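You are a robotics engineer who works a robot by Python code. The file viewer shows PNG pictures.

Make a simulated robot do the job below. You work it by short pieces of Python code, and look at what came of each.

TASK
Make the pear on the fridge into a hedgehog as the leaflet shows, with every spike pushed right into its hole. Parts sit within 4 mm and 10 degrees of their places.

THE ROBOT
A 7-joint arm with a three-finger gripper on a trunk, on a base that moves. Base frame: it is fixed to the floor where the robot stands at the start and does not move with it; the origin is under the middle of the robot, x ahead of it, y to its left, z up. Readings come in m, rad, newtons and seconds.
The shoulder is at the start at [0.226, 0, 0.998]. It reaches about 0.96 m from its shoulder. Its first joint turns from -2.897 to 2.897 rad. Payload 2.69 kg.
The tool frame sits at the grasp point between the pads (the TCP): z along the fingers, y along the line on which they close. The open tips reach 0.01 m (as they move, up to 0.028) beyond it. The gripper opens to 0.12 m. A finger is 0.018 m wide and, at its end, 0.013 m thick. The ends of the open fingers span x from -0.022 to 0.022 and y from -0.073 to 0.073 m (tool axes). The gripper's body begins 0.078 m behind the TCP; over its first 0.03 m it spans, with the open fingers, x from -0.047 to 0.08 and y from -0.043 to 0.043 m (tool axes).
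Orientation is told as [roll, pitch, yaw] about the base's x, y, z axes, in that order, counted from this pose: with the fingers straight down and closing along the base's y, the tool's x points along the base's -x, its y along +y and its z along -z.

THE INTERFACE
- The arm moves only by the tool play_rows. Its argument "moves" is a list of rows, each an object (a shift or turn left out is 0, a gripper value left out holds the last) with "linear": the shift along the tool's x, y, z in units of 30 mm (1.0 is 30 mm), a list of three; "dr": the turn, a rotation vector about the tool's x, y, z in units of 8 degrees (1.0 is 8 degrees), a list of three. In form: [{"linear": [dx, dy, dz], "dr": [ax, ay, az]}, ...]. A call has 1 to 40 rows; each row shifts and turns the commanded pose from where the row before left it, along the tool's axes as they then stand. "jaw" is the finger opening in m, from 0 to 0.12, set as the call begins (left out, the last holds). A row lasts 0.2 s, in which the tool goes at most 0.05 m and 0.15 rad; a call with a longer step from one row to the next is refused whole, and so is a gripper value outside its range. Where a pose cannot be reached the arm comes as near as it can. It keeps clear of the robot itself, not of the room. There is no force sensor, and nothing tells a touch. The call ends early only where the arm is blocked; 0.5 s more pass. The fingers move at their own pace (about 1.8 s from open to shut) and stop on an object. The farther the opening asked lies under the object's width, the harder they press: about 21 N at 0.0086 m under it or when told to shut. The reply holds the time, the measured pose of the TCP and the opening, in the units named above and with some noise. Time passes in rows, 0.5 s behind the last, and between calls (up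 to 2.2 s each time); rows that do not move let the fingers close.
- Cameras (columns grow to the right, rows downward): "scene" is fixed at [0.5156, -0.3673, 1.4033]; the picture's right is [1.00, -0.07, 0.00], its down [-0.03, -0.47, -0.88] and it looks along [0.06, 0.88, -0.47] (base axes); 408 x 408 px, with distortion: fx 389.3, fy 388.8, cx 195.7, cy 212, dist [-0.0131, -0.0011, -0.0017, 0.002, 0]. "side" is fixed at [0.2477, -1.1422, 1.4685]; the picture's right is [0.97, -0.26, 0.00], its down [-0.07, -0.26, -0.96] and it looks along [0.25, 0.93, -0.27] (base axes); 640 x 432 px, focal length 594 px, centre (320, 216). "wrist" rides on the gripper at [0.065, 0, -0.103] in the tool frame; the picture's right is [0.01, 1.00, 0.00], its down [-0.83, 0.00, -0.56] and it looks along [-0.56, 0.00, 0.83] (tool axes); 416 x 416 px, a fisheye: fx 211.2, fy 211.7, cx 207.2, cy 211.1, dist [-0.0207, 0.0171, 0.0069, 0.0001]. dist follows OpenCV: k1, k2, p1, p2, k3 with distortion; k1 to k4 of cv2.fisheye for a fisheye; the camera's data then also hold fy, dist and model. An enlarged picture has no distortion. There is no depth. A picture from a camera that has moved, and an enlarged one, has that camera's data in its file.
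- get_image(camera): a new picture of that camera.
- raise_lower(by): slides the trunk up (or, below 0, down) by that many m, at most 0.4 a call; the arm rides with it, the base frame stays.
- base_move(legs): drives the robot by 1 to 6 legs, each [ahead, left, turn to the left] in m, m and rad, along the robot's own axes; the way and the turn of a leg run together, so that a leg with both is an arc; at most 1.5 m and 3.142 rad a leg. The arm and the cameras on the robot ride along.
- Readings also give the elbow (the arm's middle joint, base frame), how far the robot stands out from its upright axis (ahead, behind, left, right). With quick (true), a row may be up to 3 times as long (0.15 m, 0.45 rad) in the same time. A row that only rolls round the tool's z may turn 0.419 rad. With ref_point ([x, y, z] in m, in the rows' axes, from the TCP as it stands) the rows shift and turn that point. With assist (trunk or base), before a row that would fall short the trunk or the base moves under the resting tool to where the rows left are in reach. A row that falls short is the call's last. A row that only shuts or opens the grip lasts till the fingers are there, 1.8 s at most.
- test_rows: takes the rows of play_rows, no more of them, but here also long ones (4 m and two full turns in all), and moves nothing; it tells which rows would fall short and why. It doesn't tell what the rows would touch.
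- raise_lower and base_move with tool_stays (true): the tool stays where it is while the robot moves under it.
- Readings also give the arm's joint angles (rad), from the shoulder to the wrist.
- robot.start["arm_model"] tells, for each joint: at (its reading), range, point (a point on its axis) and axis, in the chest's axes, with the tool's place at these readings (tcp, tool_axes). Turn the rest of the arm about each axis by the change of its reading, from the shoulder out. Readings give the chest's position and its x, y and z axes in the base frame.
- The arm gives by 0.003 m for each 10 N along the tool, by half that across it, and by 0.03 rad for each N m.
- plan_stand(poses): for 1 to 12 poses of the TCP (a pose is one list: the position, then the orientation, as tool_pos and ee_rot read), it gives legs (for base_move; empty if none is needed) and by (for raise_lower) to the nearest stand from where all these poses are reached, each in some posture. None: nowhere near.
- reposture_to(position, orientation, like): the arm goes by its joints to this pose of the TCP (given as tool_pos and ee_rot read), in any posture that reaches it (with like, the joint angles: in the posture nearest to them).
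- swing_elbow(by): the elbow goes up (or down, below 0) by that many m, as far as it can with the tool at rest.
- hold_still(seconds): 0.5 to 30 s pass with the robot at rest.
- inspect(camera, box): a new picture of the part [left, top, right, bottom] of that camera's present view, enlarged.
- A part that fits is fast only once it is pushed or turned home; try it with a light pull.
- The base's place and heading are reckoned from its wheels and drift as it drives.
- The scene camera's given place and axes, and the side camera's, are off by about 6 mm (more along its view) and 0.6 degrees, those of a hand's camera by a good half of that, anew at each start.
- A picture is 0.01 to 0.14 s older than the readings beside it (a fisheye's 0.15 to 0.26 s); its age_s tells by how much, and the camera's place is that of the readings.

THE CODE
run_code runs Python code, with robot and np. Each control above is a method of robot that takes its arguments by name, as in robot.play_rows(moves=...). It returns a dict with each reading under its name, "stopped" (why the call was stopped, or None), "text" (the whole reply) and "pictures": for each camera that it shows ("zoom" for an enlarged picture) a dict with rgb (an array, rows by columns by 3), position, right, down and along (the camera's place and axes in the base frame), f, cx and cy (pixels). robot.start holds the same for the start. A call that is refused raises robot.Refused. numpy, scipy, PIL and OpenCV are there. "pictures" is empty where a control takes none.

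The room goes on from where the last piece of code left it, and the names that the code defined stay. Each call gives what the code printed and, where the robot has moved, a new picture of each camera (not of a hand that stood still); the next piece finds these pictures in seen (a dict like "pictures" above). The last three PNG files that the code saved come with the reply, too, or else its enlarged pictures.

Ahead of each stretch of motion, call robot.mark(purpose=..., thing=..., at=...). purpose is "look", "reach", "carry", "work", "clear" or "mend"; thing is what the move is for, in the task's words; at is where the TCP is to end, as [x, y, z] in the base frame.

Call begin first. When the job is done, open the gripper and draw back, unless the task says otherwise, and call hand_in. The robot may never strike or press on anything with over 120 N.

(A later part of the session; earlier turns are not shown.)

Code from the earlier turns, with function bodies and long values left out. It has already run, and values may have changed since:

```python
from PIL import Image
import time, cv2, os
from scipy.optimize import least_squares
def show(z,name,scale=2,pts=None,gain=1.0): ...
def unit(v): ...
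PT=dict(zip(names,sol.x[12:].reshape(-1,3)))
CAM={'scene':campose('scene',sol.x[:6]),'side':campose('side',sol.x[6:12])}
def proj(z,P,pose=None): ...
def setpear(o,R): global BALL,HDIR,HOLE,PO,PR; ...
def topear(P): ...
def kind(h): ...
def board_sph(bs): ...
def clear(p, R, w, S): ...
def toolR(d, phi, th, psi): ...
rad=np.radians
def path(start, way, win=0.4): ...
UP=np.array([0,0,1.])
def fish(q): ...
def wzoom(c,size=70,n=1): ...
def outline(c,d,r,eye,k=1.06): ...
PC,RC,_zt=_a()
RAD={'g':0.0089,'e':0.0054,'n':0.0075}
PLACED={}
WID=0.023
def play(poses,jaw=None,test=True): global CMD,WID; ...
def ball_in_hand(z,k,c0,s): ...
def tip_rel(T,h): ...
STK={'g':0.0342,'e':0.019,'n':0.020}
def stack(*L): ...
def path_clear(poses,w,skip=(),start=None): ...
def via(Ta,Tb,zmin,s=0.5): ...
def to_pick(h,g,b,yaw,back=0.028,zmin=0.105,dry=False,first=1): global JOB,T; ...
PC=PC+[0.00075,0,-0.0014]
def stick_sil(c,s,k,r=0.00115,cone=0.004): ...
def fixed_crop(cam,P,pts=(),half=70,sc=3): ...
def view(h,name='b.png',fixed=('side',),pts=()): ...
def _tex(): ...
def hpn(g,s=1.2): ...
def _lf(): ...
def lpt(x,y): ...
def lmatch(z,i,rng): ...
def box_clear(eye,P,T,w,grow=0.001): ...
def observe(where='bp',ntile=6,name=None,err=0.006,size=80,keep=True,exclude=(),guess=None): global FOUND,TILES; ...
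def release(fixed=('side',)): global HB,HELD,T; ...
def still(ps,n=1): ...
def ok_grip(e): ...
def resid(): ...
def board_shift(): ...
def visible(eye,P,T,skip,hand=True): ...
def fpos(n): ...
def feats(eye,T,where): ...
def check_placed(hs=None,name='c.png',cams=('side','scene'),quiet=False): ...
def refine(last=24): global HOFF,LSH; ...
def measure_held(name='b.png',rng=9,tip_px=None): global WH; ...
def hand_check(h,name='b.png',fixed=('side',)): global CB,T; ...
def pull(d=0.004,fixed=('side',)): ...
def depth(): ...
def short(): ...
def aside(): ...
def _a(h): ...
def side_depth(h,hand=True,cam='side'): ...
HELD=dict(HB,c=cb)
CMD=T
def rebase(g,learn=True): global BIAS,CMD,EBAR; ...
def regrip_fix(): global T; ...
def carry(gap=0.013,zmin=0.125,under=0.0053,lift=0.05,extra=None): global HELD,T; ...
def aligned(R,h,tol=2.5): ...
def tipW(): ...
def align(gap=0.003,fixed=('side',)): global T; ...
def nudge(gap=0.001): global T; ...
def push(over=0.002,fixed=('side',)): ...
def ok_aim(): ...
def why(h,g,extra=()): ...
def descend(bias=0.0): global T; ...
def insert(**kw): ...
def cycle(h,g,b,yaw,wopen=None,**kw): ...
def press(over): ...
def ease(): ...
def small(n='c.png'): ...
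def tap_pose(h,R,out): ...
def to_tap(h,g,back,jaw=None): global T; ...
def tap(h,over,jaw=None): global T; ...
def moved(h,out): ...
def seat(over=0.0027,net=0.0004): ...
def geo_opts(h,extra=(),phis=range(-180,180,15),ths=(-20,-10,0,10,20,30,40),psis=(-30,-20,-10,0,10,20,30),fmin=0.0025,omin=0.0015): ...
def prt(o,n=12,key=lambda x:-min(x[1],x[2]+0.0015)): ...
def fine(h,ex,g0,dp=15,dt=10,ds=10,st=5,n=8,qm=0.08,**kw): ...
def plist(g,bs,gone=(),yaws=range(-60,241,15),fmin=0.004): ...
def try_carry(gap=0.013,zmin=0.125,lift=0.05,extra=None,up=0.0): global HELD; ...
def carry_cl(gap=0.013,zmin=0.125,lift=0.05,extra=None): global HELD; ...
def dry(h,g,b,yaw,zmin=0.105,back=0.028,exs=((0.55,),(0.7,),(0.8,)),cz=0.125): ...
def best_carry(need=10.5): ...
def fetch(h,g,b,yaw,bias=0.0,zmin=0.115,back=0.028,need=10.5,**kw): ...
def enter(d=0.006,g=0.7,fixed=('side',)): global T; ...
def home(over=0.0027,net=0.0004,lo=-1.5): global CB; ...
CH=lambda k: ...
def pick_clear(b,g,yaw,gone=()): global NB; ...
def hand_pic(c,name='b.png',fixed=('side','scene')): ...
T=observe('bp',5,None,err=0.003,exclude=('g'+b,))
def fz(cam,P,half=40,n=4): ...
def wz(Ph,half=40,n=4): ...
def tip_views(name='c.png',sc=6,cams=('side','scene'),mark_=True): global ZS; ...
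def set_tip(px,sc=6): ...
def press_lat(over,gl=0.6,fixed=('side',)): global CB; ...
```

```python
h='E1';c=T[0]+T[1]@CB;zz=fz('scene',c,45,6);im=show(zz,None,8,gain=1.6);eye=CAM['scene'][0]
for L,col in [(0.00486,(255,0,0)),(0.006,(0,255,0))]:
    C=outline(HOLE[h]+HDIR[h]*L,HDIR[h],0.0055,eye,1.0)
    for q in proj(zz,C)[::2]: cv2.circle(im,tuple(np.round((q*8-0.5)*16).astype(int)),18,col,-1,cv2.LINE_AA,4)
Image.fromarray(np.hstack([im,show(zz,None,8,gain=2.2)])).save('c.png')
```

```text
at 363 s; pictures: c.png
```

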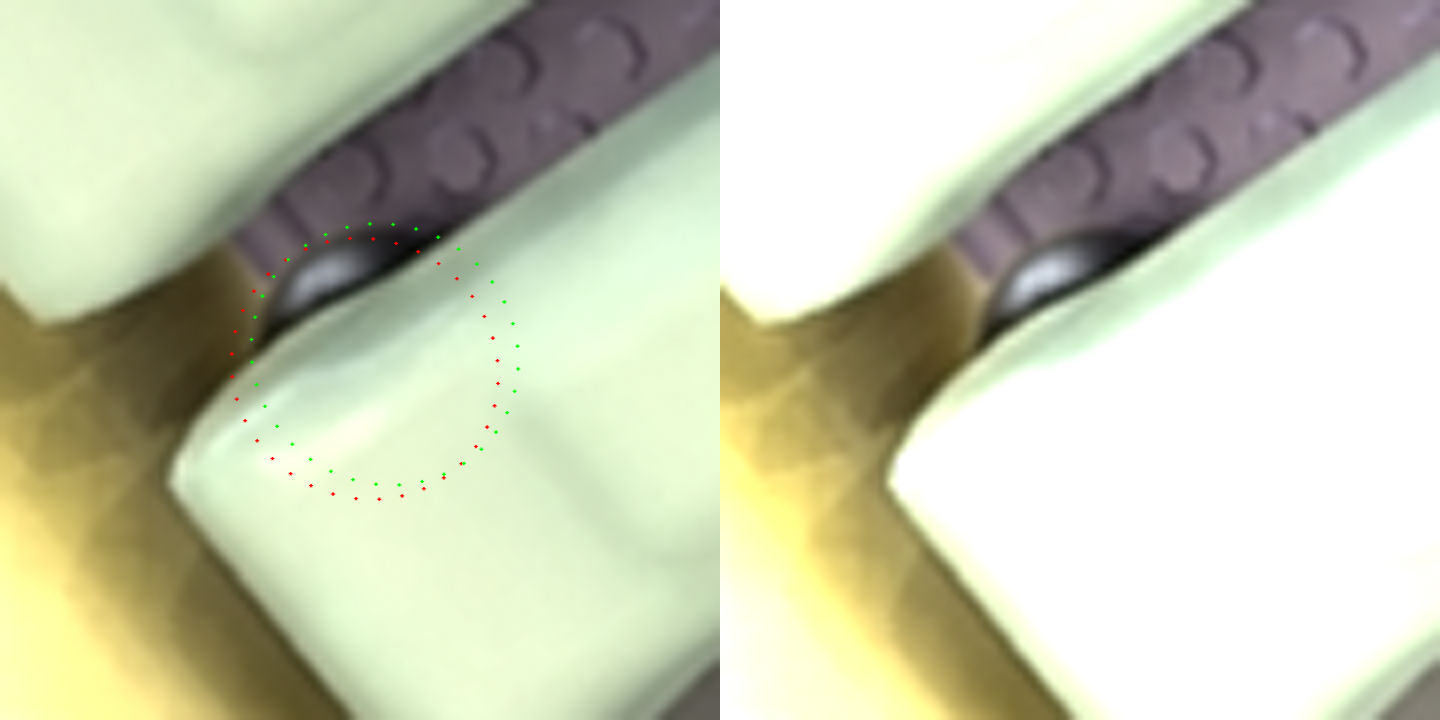

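```python
Z_before=zz
play(still(path(CMD,[(CMD[0]-HDIR[h]*0.0013,CMD[1],0.015)],0.2)));hand_check(h);print('short',short())
def eye_pic(h,Ls=(0.005,0.006),ref=None,cam='scene',name='c.png',c=None):
    zz=fz(cam,BALL[h] if c is None else c,45,6);ims=[]
    for z_ in ([ref] if ref is not None else [])+[zz]:
        im=show(z_,None,6,gain=1.6)
        for L,col in zip(Ls,[(255,0,0),(0,255,0)]):
            C=outline(HOLE[h]+HDIR[h]*L,HDIR[h],RAD[kind(h)],CAM[cam][0],1.0)
            for q in proj(z_,C)[::2]: cv2.circle(im,tuple(np.round((q*6-0.5)*16).astype(int)),16,col,-1,cv2.LINE_AA,4)
        ims.append(im)
    Image.fromarray(np.hstack(ims)).save(name);return zz
Z2=eye_pic(h,ref=Z_before,c=c);os.remove('b.png')
```

```text
t=364.4 rows 5 meas-cmd mm [ 1.  -0.3  4.4] deg [0.12 0.14 0.11] w 0.0109 q [ 0.22  1.95 -2.14  0.92 -0.41  1.84  1.28] chest 1.0292 
seen 3+6l rms 0.33 worst pA3 0.8 sd [0.39 0.16 0.27] | off cmd [0.83 2.16 1.26] deg [0.25 0.11 0.13] | base-model [ 6.9  1.9 -3. ]
in hand [ 6.22 -0.01 23.85] was [ 6.22 -0.01 23.84]
E1 berry: out of place -1.31, aside (tool x,y) [-0.   -0.41]
short 2.401152267702656
at 364 s; pictures: scene, wrist, side, c.png
```

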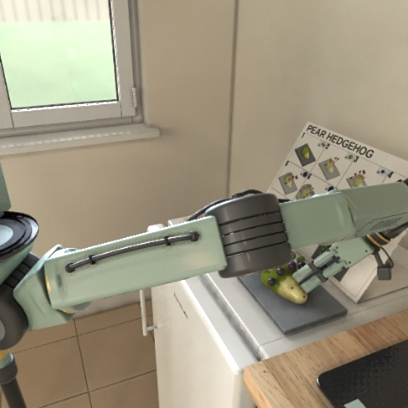

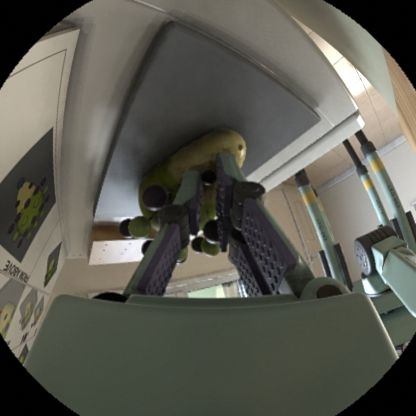

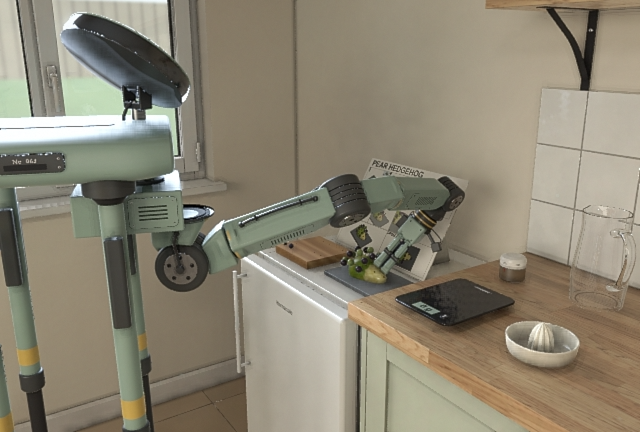

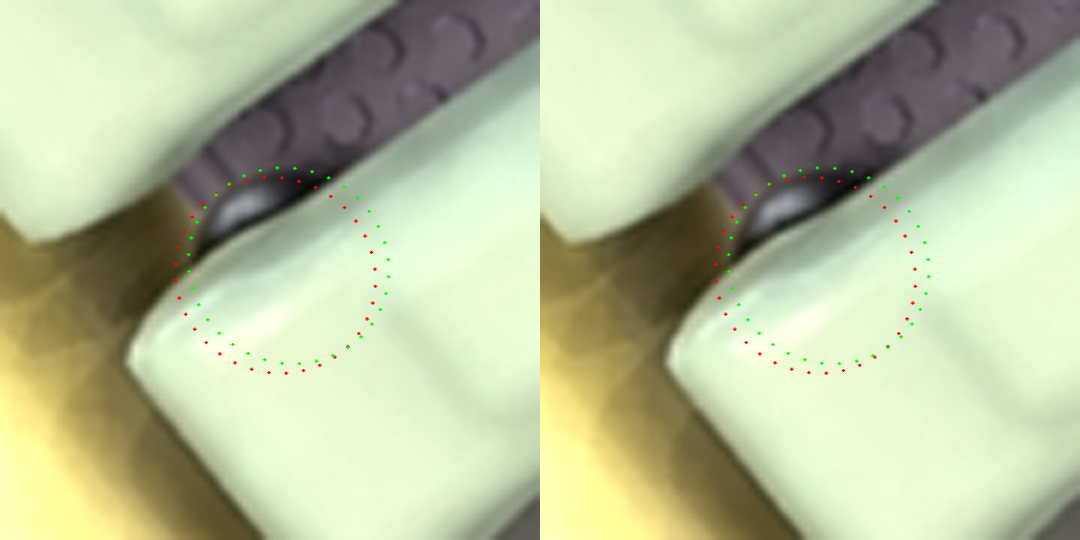

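```python
d0=depth();pull(0.0028);print('short',short(),'moved',depth()-d0);Z3=eye_pic(h,ref=Z2,c=c,name='a.png')
if depth()-d0<0.45:
    JOB['open']=0.0165;release(fixed=('side','scene'))
```

```text
t=365.5 rows 5 meas-cmd mm [ 0.1 -1.7  2.1] deg [-0.    0.08  0.2 ] w 0.0109 q [ 0.22  1.95 -2.14  0.92 -0.41  1.84  1.28] chest 1.0292 
seen 4+6l rms 0.11 worst pA3 0.2 sd [0.37 0.15 0.26] | off cmd [ 0.    0.74 -0.82] deg [ 0.19 -0.07  0.19] | base-model [ 6.8  1.9 -3.2]
in hand [ 6.22 -0.   23.85] was [ 6.22 -0.01 23.84]
E1 berry: out of place -1.14, aside (tool x,y) [ 0.05 -0.32]
short -0.23173287428733869 moved 0.17144790078004557
t=366.5 rows 3 meas-cmd mm [ 0.  -1.6  2.2] deg [-0.21 -0.39  0.18] w 0.0166 q [ 0.21  1.95 -2.15  0.92 -0.41  1.84  1.28] chest 1.0292 
seen 5+6l rms 0.10 worst pD2 0.2 sd [0.34 0.12 0.22] | off cmd [ 0.1   0.81 -0.76] deg [-0.06 -0.52  0.22] | base-model [ 6.8  1.9 -3.2]
hand sprang out 0.14 mm, aside [0.06 0.04] | berry if on axis: out of place -0.65, miss 0.33 moved in picture [-0.22 -0.02 -0.1 ]
at 367 s; pictures: scene, wrist, side, a.png, c.png
```

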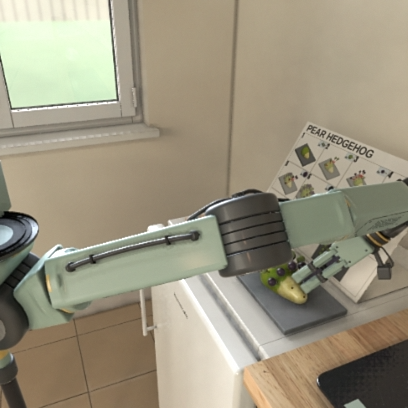

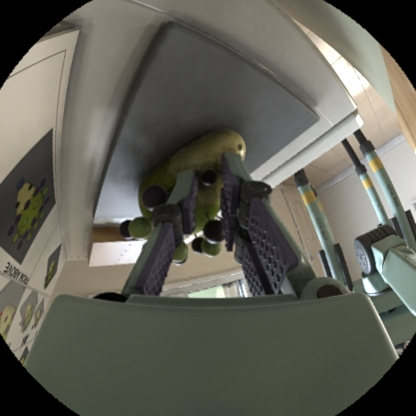

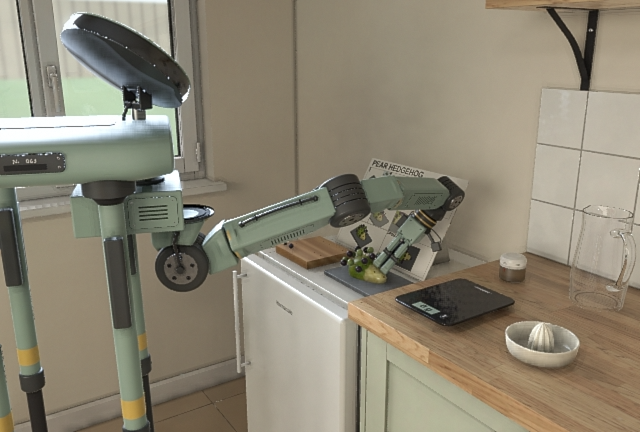

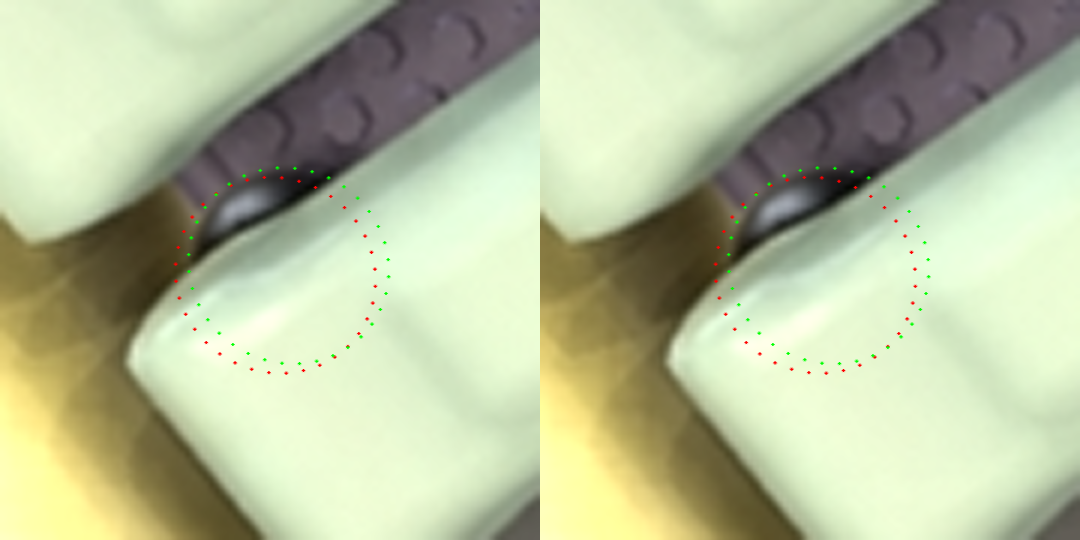

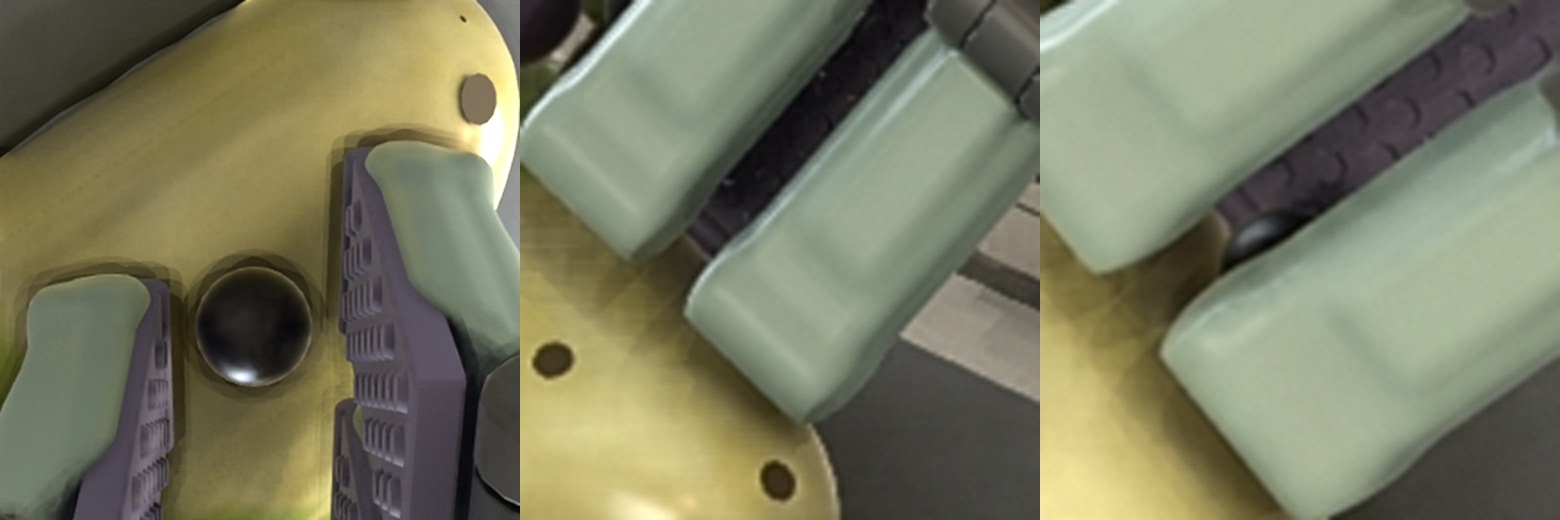

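```python
PLACED['E1']=BALL['E1'].copy();STK['e']=0.0172
for yaw in (172,178,184):
    g=(120,3,0);R=toolR(UP,rad(yaw),*rad(g[1:]));c=topear(PT['g04']);p=c-R@CH('e');N=stack(board_sph(['03']));print(yaw,[round(clear(p+UP*s,R,0.0166,N)[0]*1000,1) for s in(0,0.004,0.01)])
dry('E0',(120,3,0),'04',178,zmin=0.115,exs=((0.7,),(0.85,)))
```

```text
172 [np.float64(5.1), np.float64(5.1), np.float64(5.8)]
178 [np.float64(5.2), np.float64(5.2), np.float64(5.9)]
184 [np.float64(5.1), np.float64(5.1), np.float64(5.7)]
E0 (120, 3, 0) 04 178 clearances [ 2.1  3.3 25.2] [ 3.2 30. ]
way: rows 19 fingers after leaving 18.8 fingers -1.8 body 22.9
  turns 70.0 69.0
  carry (0.7,) (24, np.float64(17.5), np.float64(30.4), np.float64(6.6))
  carry (0.85,) (24, np.float64(17.5), np.float64(30.4), np.float64(15.2))
at 367 s; pictures: scene, wrist, side
```

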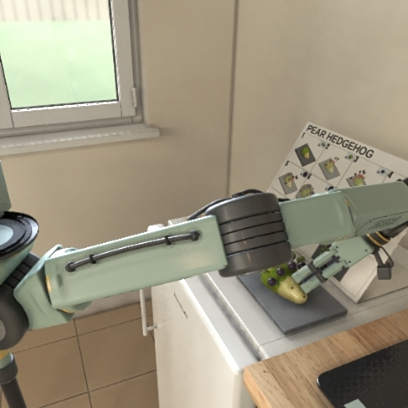

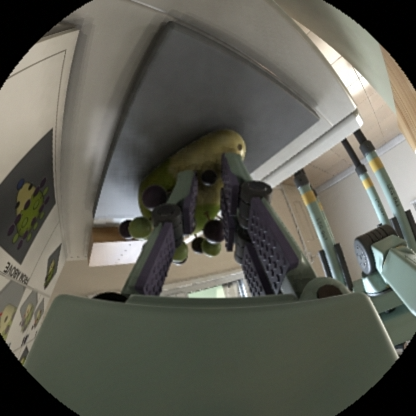

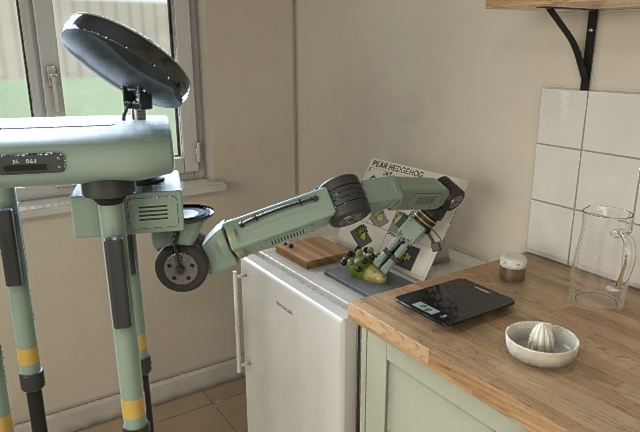

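```python
def way_cl(h,g,b,yaw,back,zmin,s):
    k=kind(h);Rp=PR@toolR(UP,rad(yaw),*rad(g[1:]));pg=PT['g'+b]-Rp@CH(k)
    A=(CMD[0]-CMD[1][:,2]*back,CMD[1]);B=(pg-Rp[:,2]*0.042,Rp);V=via(A,B,zmin,s)
    way=[(CMD[0]-CMD[1][:,2]*0.012,CMD[1],0.05),A+(0.12,),V+(0.22,),B+(0.22,),(pg-Rp[:,2]*0.02,Rp,0.07)]
    cl=path_clear(still(path(CMD,way),2),WID);print(back,zmin,s,cl[:16,0].round(0),'body',cl[:,1].min().round(0))
for back,zm,s in [(0.028,0.115,0.2),(0.04,0.115,0.2),(0.045,0.12,0.15),(0.05,0.12,0.2),(0.04,0.12,0.1)]: way_cl('E0',(120,3,0),'04',178,back,zm,s)
```

```text
0.028 0.115 0.2 [ 2.  2.  3.  4. -2. -0.  3. 12. 11. 19. 19. 23. 19. 23. 33. 44.] body 23.0
0.04 0.115 0.2 [ 2.  2.  3.  5.  4.  7.  8. 13. 16. 19. 18. 19. 22. 20. 19. 26.] body 23.0
0.045 0.12 0.15 [ 2.  2.  3.  5.  5. 10. 13. 20. 23. 29. 25. 27. 22. 24. 19. 22.] body 23.0
0.05 0.12 0.2 [ 2.  2.  3.  5.  6. 11. 14. 20. 22. 27. 24. 27. 23. 28. 22. 23.] body 23.0
0.04 0.12 0.1 [ 2.  2.  3.  5.  4.  9. 14. 23. 26. 31. 26. 26. 21. 21. 17. 21.] body 23.0
at 367 s; pictures: none, as the robot has not moved
```

```python
h,g,b,yaw='E0',(120,3,0),'04',178
to_pick(h,g,b,yaw,first=0,zmin=0.12,back=0.05,dry=True);CK=best_carry();print(CK)
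rebase(0.0,False);to_pick(h,g,b,yaw,first=0,zmin=0.12,back=0.05);check_placed(name='c.png')
print('berry in hand',(T[1].T@(PT['g'+b]-T[0])*1000).round(2))
e=descend();print(e)
if e[0]>1.2 or e[1]>1.4 or e[2]>1.2: e=regrip_fix()
hand_pic(PT['g'+b],fixed=('side',))
a_=eye_pic('E1',name='a.png')
```

```text
way: rows 20 fingers after leaving 22.0 fingers 6.2 body 22.9
carry 0.125 (0.85,) (24, np.float64(17.5), np.float64(30.4), np.float64(15.2))
{'zmin': 0.125, 'extra': (0.85,)}
way: rows 20 fingers after leaving 22.0 fingers 5.8 body 22.2
t=370.6 rows 20 meas-cmd mm [1.2 1.3 5.4] deg [-0.28  0.28 -0.04] w 0.0166 q [-0.26  1.95 -1.67  1.41 -1.13  1.55  1.28] chest 1.0316 
seen 16+0l rms 0.66 worst h02 1.8 sd [0.15 0.13 0.33] | off cmd [0.3  1.35 3.34] deg [-0.39  0.39 -0.58] | base-model [ 9.1  2.1 -4. ]
side off nominal: A1 [ 0.  -0.2] A0 [-0.  -0.1] A2 [-0.1 -0. ] B3 [ 0.2 -0.1] B2 [-0.1 -0.2] B0 [0.1 0.3] B1 [ 0.1 -0.1] D4 [0.  0.2] D1 [0.1 0.1] E1 [0.2 0.1]
scene off nominal: A1 [ 0.1 -0.1] A0 [-0.  0.] A3 [-0.2  0.1] B4 [0.1 0.3] B3 [0.2 0.1] B2 [ 0.1 -0.1] B0 [0.1 0.4] C0 [0.  0.1] C1 [-0.1  0. ] D4 [0.1 0.3] D3 [0.2 0.1] D0 [-0.   0.3] D1 [0.1 0.2] D2 [-0.2  0.2] E1 [0.1 0.2]
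berry in hand [ 5.28 -0.23 47.07]
t=372.5 rows 9 meas-cmd mm [ 0.2 -0.2  2.8] deg [-0.08  0.08  0.24] w 0.0166 q [-0.26  1.92 -1.69  1.43 -1.15  1.52  1.3 ] chest 1.0316 
seen 10+0l rms 0.86 worst h02 1.9 sd [0.13 0.13 0.44] | off cmd [-1.58  0.59  1.23] deg [-0.31  0.81 -0.26] | base-model [ 8.7  1.1 -4.6]
berry in hand [ 5.73  1.55 24.9 ]
[0.5651 1.5454 1.2026]
t=373.6 rows 5 meas-cmd mm [ 3.  -0.1  1.7] deg [ 0.19 -0.32  0.37] w 0.0166 q [-0.25  1.92 -1.69  1.44 -1.15  1.52  1.3 ] chest 1.0316 
seen 10+0l rms 0.90 worst h02 2.0 sd [0.13 0.13 0.44] | off cmd [0.96 0.35 0.75] deg [-0.15  0.47 -0.12] | base-model [ 9.1  0.9 -5.1]
berry in hand [ 6.01 -0.97 24.47]
at 374 s; pictures: scene, wrist, side, c.png, b.png, a.png
```

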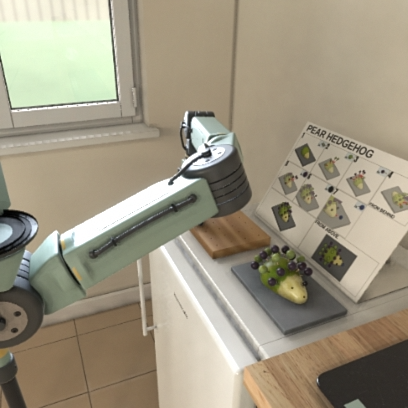

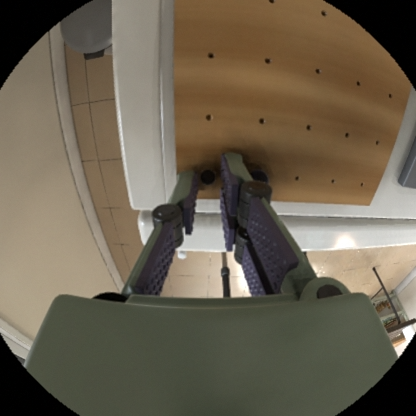

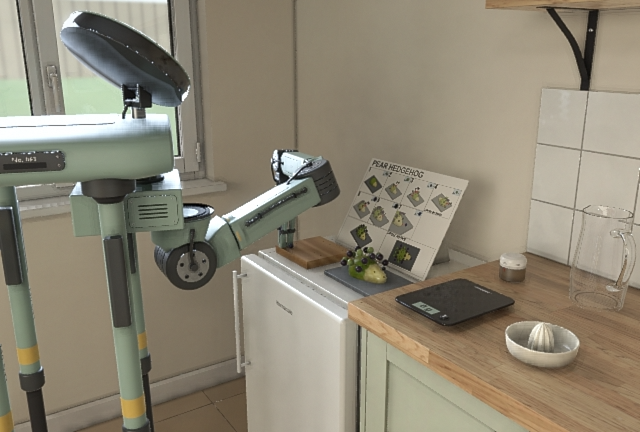

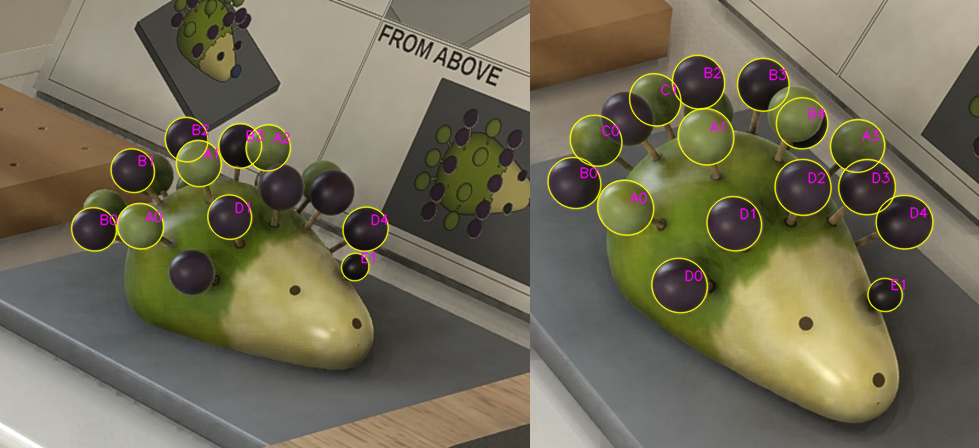

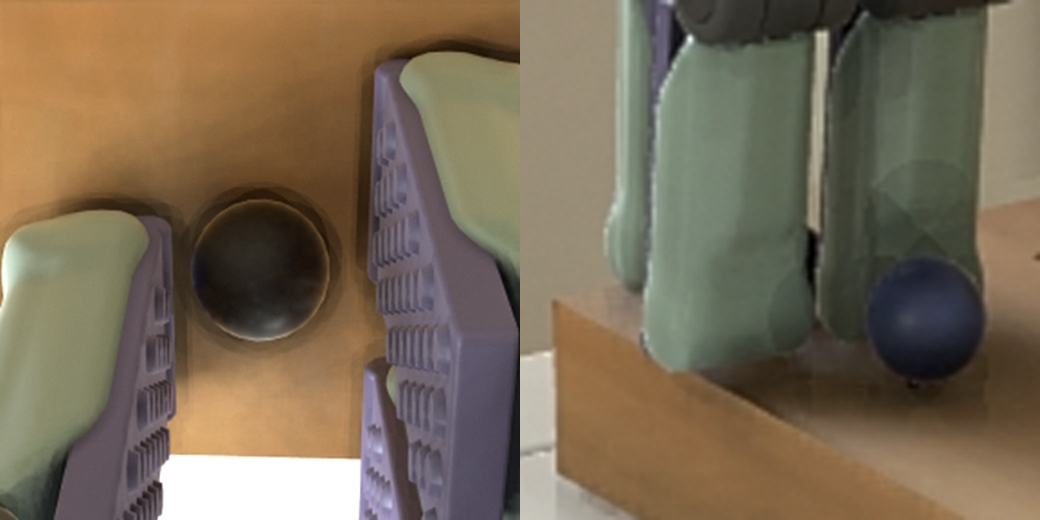

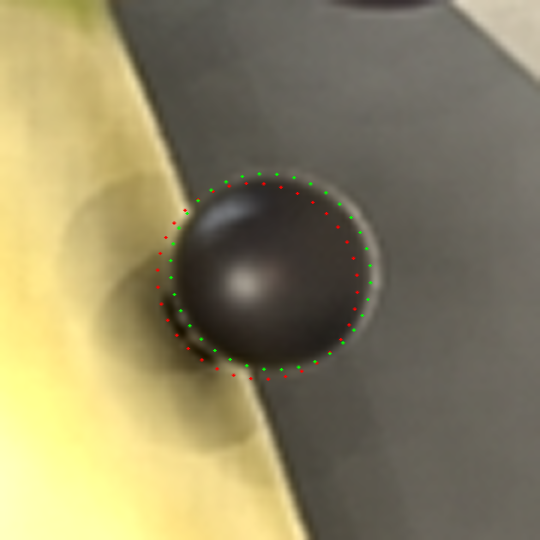

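```python
carry(meas=False,**CK)
zz=wzoom(fish((HELD['c']-PC)@RC),60,3);cs,c0,f=ball_in_hand(zz,'e',HELD['c'],HELD['s']);d=unit(cs-PC);cg=PC+d*((HELD['cg']-PC)@d);print('grip',(HELD['cg']*1000).round(2),'seen',(cg*1000).round(2),'size',(cs*1000).round(2),HELD['s'])
HELD['c']=cg-d*0.0005;tip_views();tip_rel(T,h)
```

```text
way: fingers 17.8 body 29.5 spike 15.2
t=379.0 rows 24 meas-cmd mm [-2.5  3.7  8.1] deg [ 0.1  -0.66  0.19] w 0.0108 q [ 1.01  1.49 -1.25  2.2  -1.65  1.27 -0.18] chest 1.0328 
seen 12+6l rms 0.43 worst pB3 1.0 sd [0.15 0.19 0.34] | off cmd [-3.39  4.64  4.51] deg [ 0.02 -0.41  0.33] | base-model [ 8.4  1.6 -2.6]
E0 point: out 12.90, aside (tool x,y) [6.56 3.01] angle 0.2
grip [ 6.01  0.   24.47] seen [ 5.59 -0.05 24.28] size [ 5.74 -0.05 23.95] [0.0381 0.0047 0.9993]
E0 point: out 13.56, aside (tool x,y) [6.37 2.96] angle 0.2
at 379 s; pictures: scene, wrist, side, c.png
```

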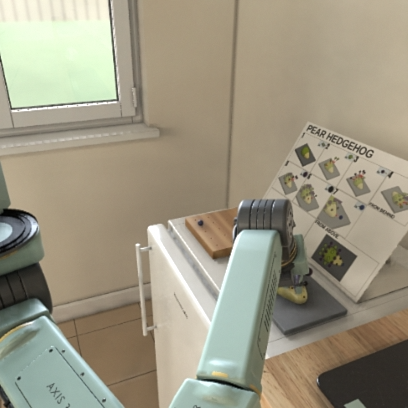

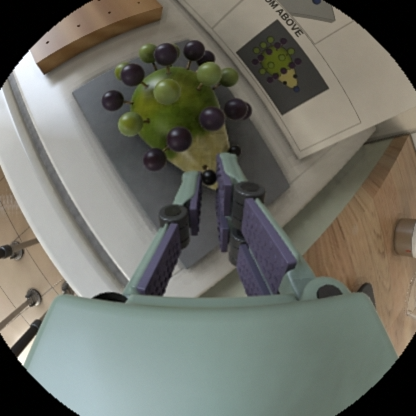

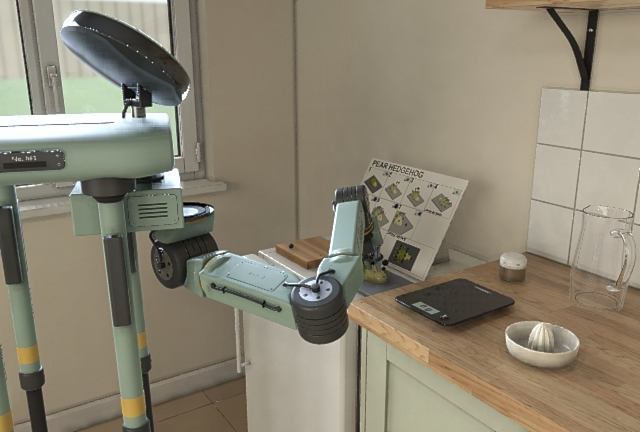

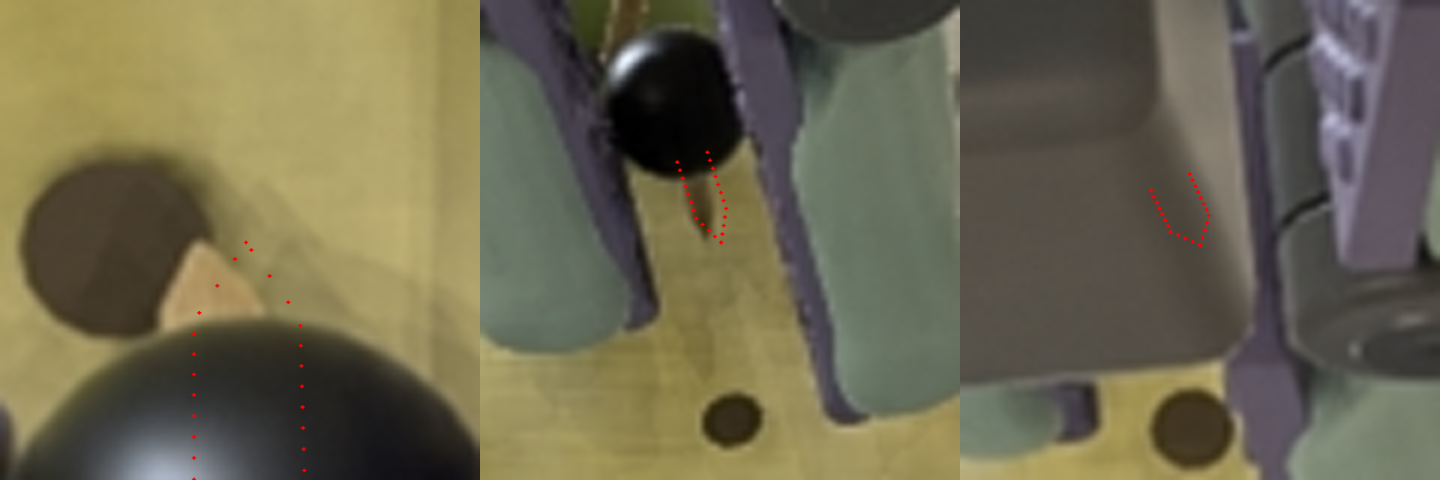

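```python
set_tip((201,238));HELD['score']=9
align(gap=0.0025);print(aside());tip_views();os.remove('b.png')
```

```text
turned [ 0.4 -3.3] [ 0.0442 -0.0526  0.9976]
t=380.9 rows 9 meas-cmd mm [2.  0.9 5.8] deg [-0.03 -0.19  0.56] w 0.0108 q [ 1.02  1.47 -1.28  2.22 -1.71  1.25 -0.16] chest 1.0328 
seen 15+9l rms 0.36 worst pB3 0.9 sd [0.1  0.11 0.24] | off cmd [1.18 0.83 2.37] deg [-0.05  0.01  0.68] | base-model [ 9.3  2.2 -2.7]
E0 point: out 4.35, aside (tool x,y) [0.73 1.8 ] angle 1.4
(np.float64(0.004347364996127152), np.float64(0.001941103227579843))
at 381 s; pictures: scene, wrist, side, c.png
```

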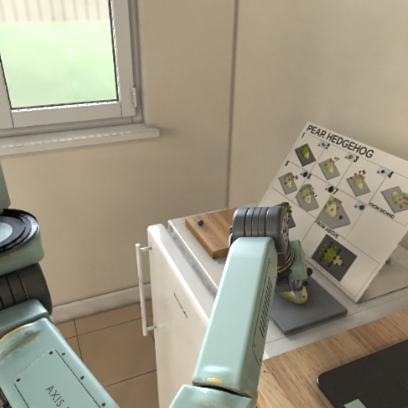

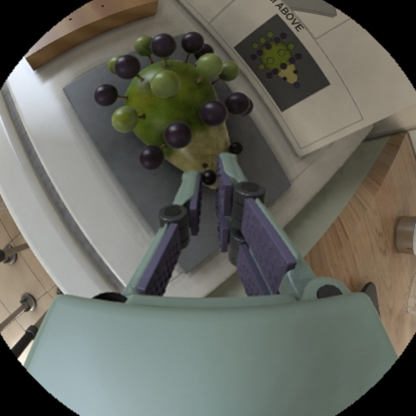

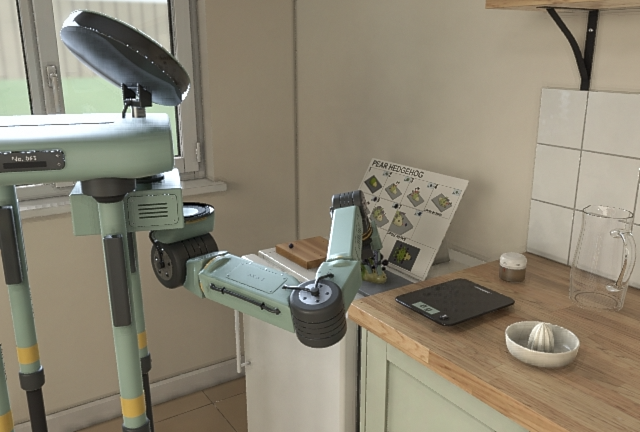

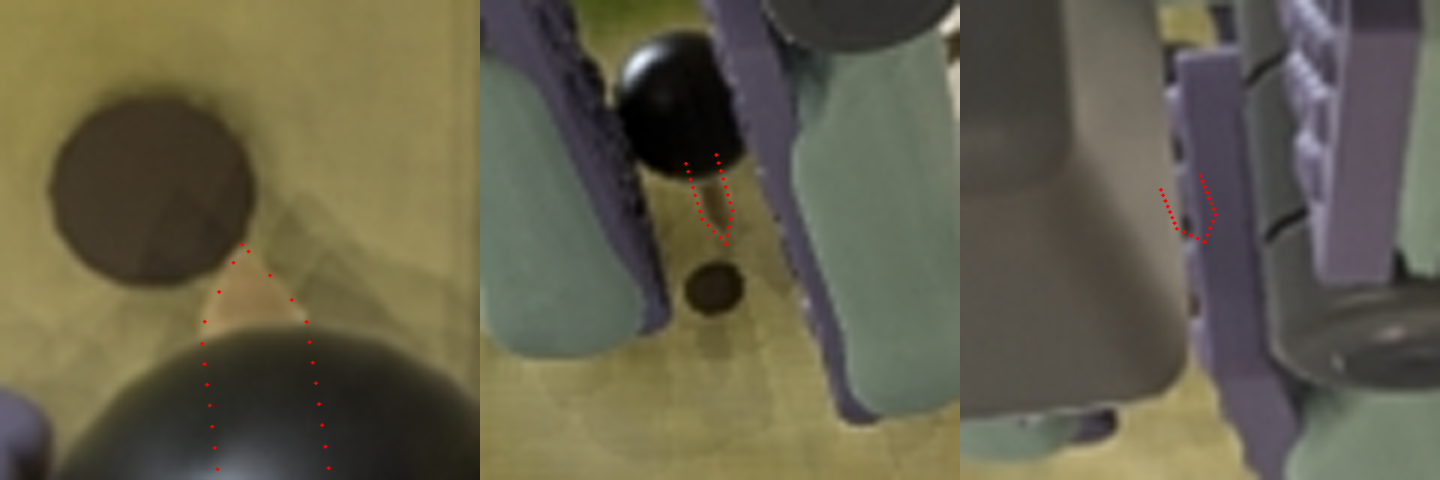

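```python
nudge(0.0008);print(aside());tip_views(cams=('side',))
```

```text
t=382.2 rows 6 meas-cmd mm [-0.6 -0.8  1.9] deg [ 0.08 -0.24  0.16] w 0.0108 q [ 1.01  1.47 -1.29  2.23 -1.72  1.24 -0.15] chest 1.0328 
seen 14+8l rms 0.36 worst pB3 0.9 sd [0.12 0.18 0.34] | off cmd [-0.99  0.05 -0.47] deg [0.02 0.   0.31] | base-model [ 8.3  2.2 -3.7]
E0 point: out 0.07, aside (tool x,y) [ 0.54 -0.71] angle 1.4
(np.float64(7.433754487912759e-05), np.float64(0.0008896319929578855))
at 382 s; pictures: scene, wrist, side, c.png
```

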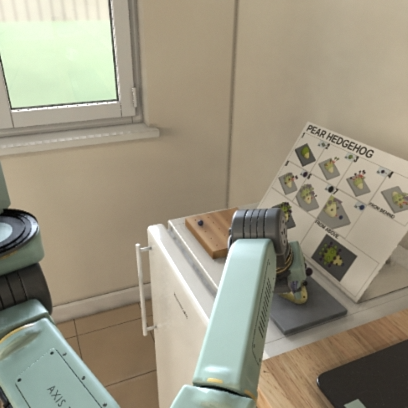

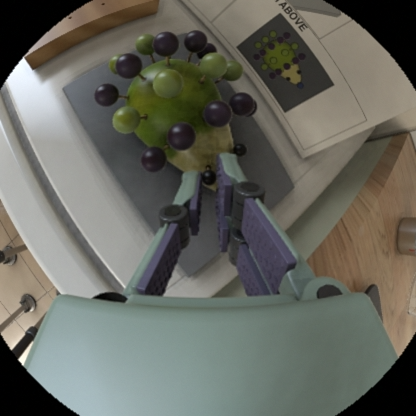

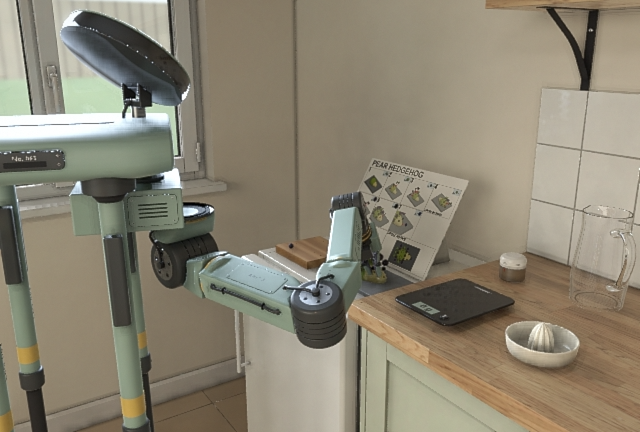

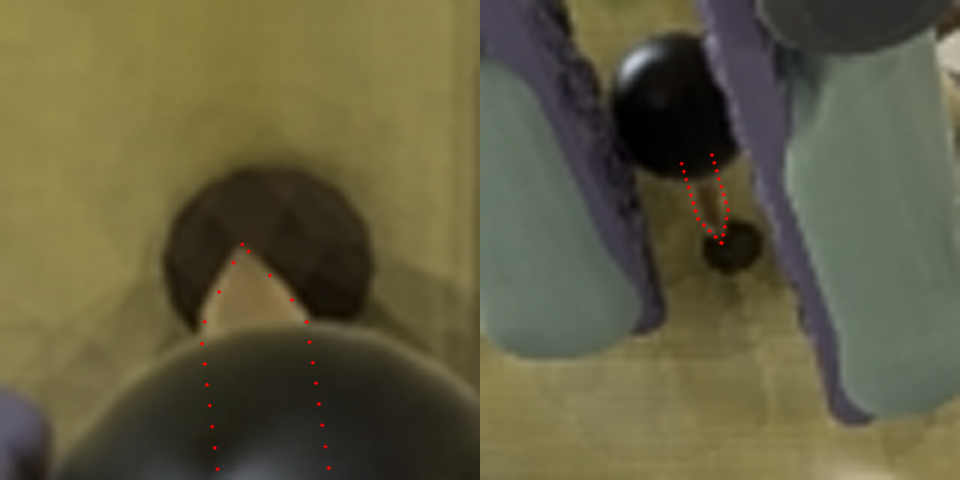

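```python
enter(0.0058,0.55);tip_views(cams=('side',));os.remove('b.png')
```

```text
t=383.7 rows 7 meas-cmd mm [ 2.4 -1.2  4.5] deg [-0.06 -0.18  0.09] w 0.0108 q [ 1.01  1.46 -1.3   2.22 -1.73  1.24 -0.16] chest 1.0328 
seen 14+8l rms 0.39 worst pB1 1.0 sd [0.12 0.18 0.32] | off cmd [ 1.13 -0.49  1.3 ] deg [-0.08  0.08  0.29] | base-model [ 8.7  1.4 -2.9]
E0 point: out -4.13, aside (tool x,y) [-0.27  0.51] angle 1.6
at 384 s; pictures: scene, wrist, side, c.png
```

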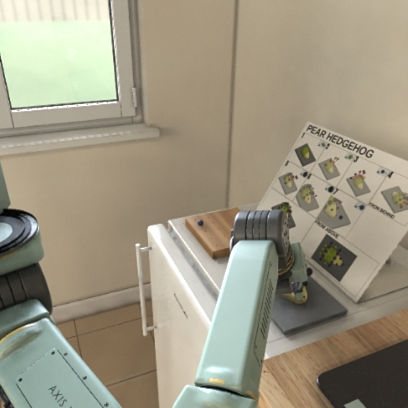

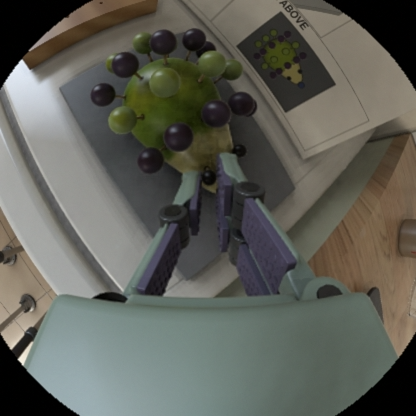

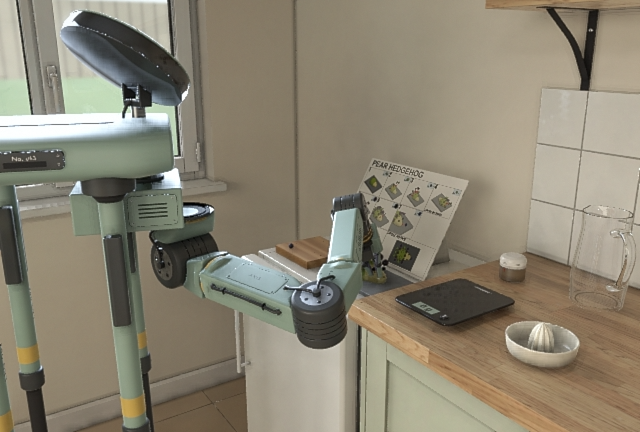

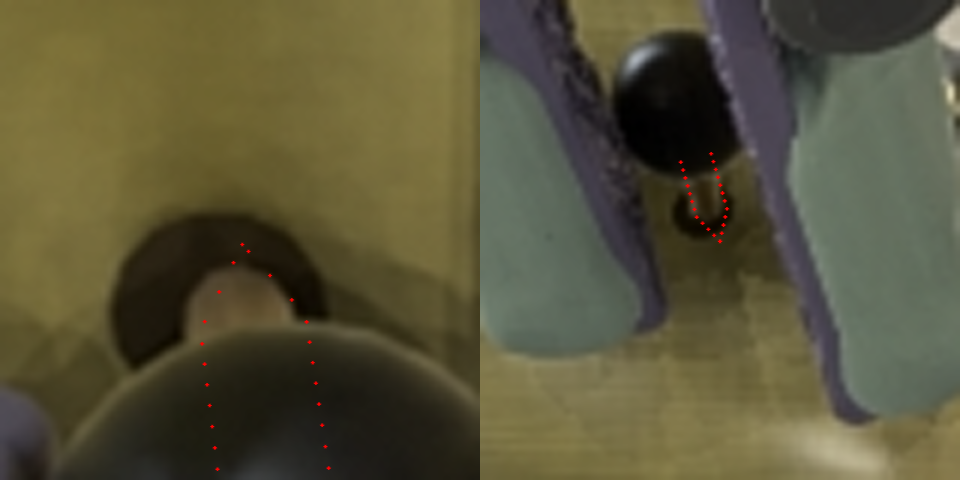

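```python
press_lat(0.0032);Z2=eye_pic(h,cam='side',name='c.png')
```

```text
lateral [-0.36  0.98  0.04] travel 8.6
t=385.2 rows 7 meas-cmd mm [ 3.  -1.4  4.9] deg [ 0.   -0.27  0.03] w 0.0108 q [ 1.    1.46 -1.32  2.21 -1.75  1.23 -0.15] chest 1.0329 
seen 13+0l rms 0.41 worst pB1 0.8 sd [0.19 0.23 0.44] | off cmd [ 1.83 -0.43  1.23] deg [0.05 0.12 0.18] | base-model [ 8.5  1.5 -2.4]
in hand [ 5.82  0.12 23.71] was [ 5.8  -0.06 23.82]
E0 berry: out of place -1.25, aside (tool x,y) [-0.68  0.96]
arm short of its aim by 1.8
at 385 s; pictures: scene, wrist, side, b.png, c.png
```

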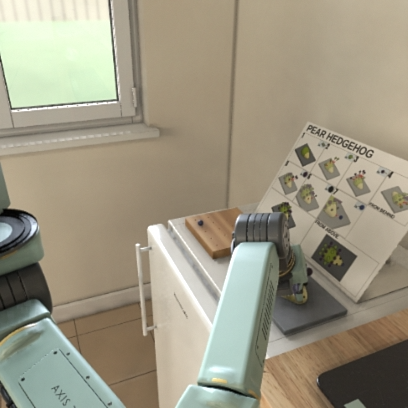

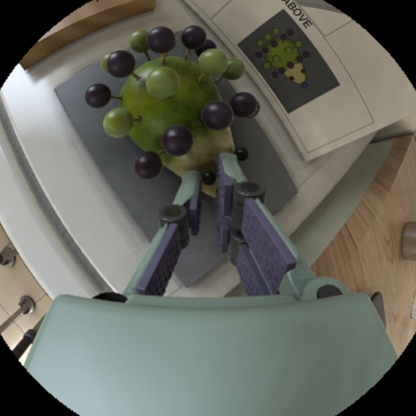

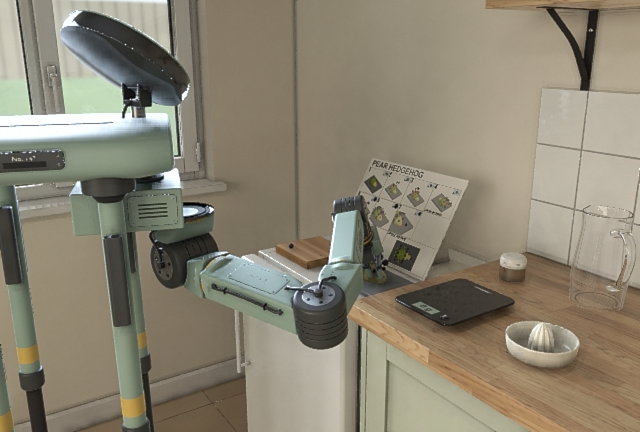

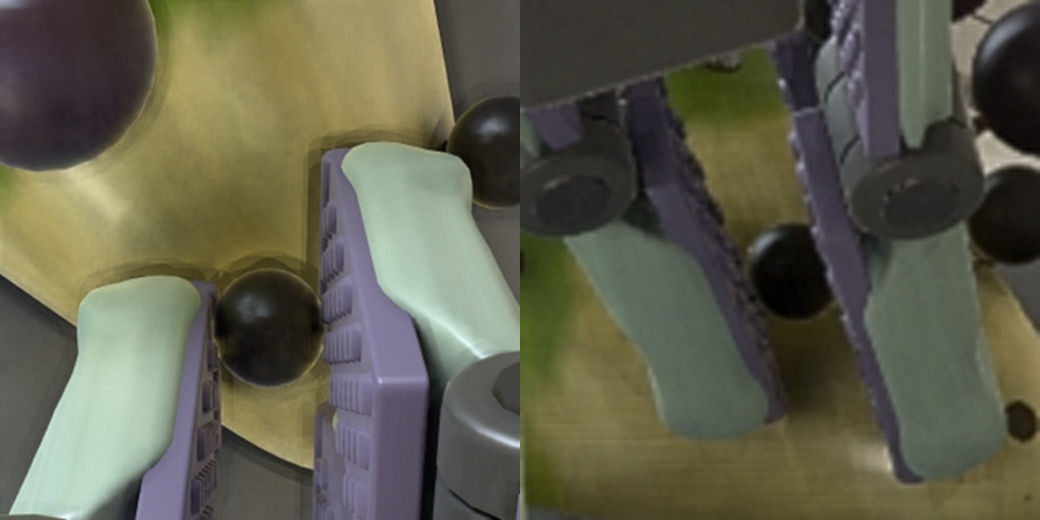

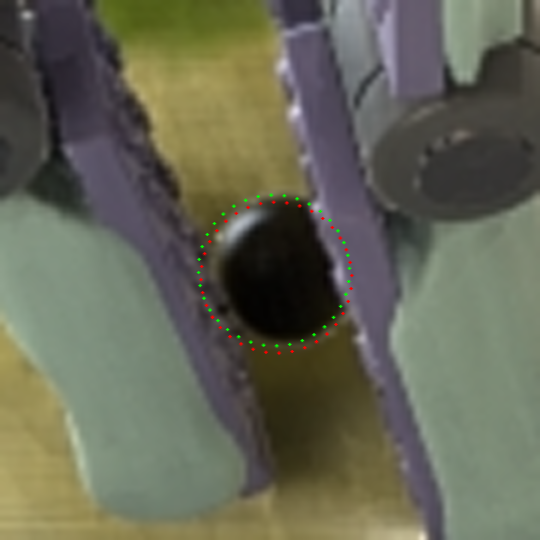

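```python
d1=depth();press_lat(0.0044,0.5);print('went in by',d1-depth());Z3=eye_pic(h,cam='side',ref=Z2,name='a.png');assert d1-depth()<0.6
d0=depth();pull(short()/1000+0.0003);print('short',short(),'moved',depth()-d0)
if depth()-d0<0.5:
    JOB['open']=0.0165;release(fixed=('side',));os.remove('b.png')
```

```text
lateral [-0.7   0.79  0.05] travel 1.2
t=386.3 rows 5 meas-cmd mm [ 3.8 -1.8  5.7] deg [ 0.09 -0.31 -0.03] w 0.0108 q [ 1.    1.46 -1.32  2.21 -1.75  1.23 -0.14] chest 1.0329 
seen 14+1l rms 0.41 worst pB1 0.8 sd [0.15 0.2  0.37] | off cmd [ 2.69 -0.8   2.14] deg [-0.    0.    0.15] | base-model [ 8.5  1.5 -2.5]
in hand [ 5.79 -0.08 23.7 ] was [ 5.8  -0.06 23.82]
E0 berry: out of place -1.25, aside (tool x,y) [-0.63  0.8 ]
arm short of its aim by 3.0
went in by 0.0017848240862470277
t=387.4 rows 5 meas-cmd mm [ 2.5 -0.1  3.2] deg [ 0.02 -0.47 -0.2 ] w 0.0108 q [ 1.    1.46 -1.32  2.22 -1.75  1.23 -0.14] chest 1.0328 
seen 13+0l rms 0.37 worst pB1 0.8 sd [0.19 0.23 0.44] | off cmd [ 1.46  0.89 -0.54] deg [ 0.08 -0.06  0.  ] | base-model [ 8.5  1.4 -2.4]
in hand [ 5.79 -0.08 23.68] was [ 5.8  -0.06 23.82]
E0 berry: out of place -1.31, aside (tool x,y) [-0.62  0.71]
short -0.37705501935719477 moved -0.05876452704106616
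t=388.4 rows 3 meas-cmd mm [ 2.6 -0.   3.2] deg [ 0.02 -0.47 -0.2 ] w 0.0169 q [ 1.    1.46 -1.32  2.22 -1.75  1.23 -0.14] chest 1.0328 
seen 14+7l rms 0.35 worst pB1 1.0 sd [0.12 0.17 0.32] | off cmd [ 1.48  0.97 -0.36] deg [-0.01 -0.14  0.02] | base-model [ 8.5  1.4 -2.6]
hand sprang out 0.09 mm, aside [0.11 0.13] | berry if on axis: out of place 0.18, miss 0.18 moved in picture [-0.14 -0.83 -0.06]
at 388 s; pictures: scene, wrist, side, a.png, c.png
```

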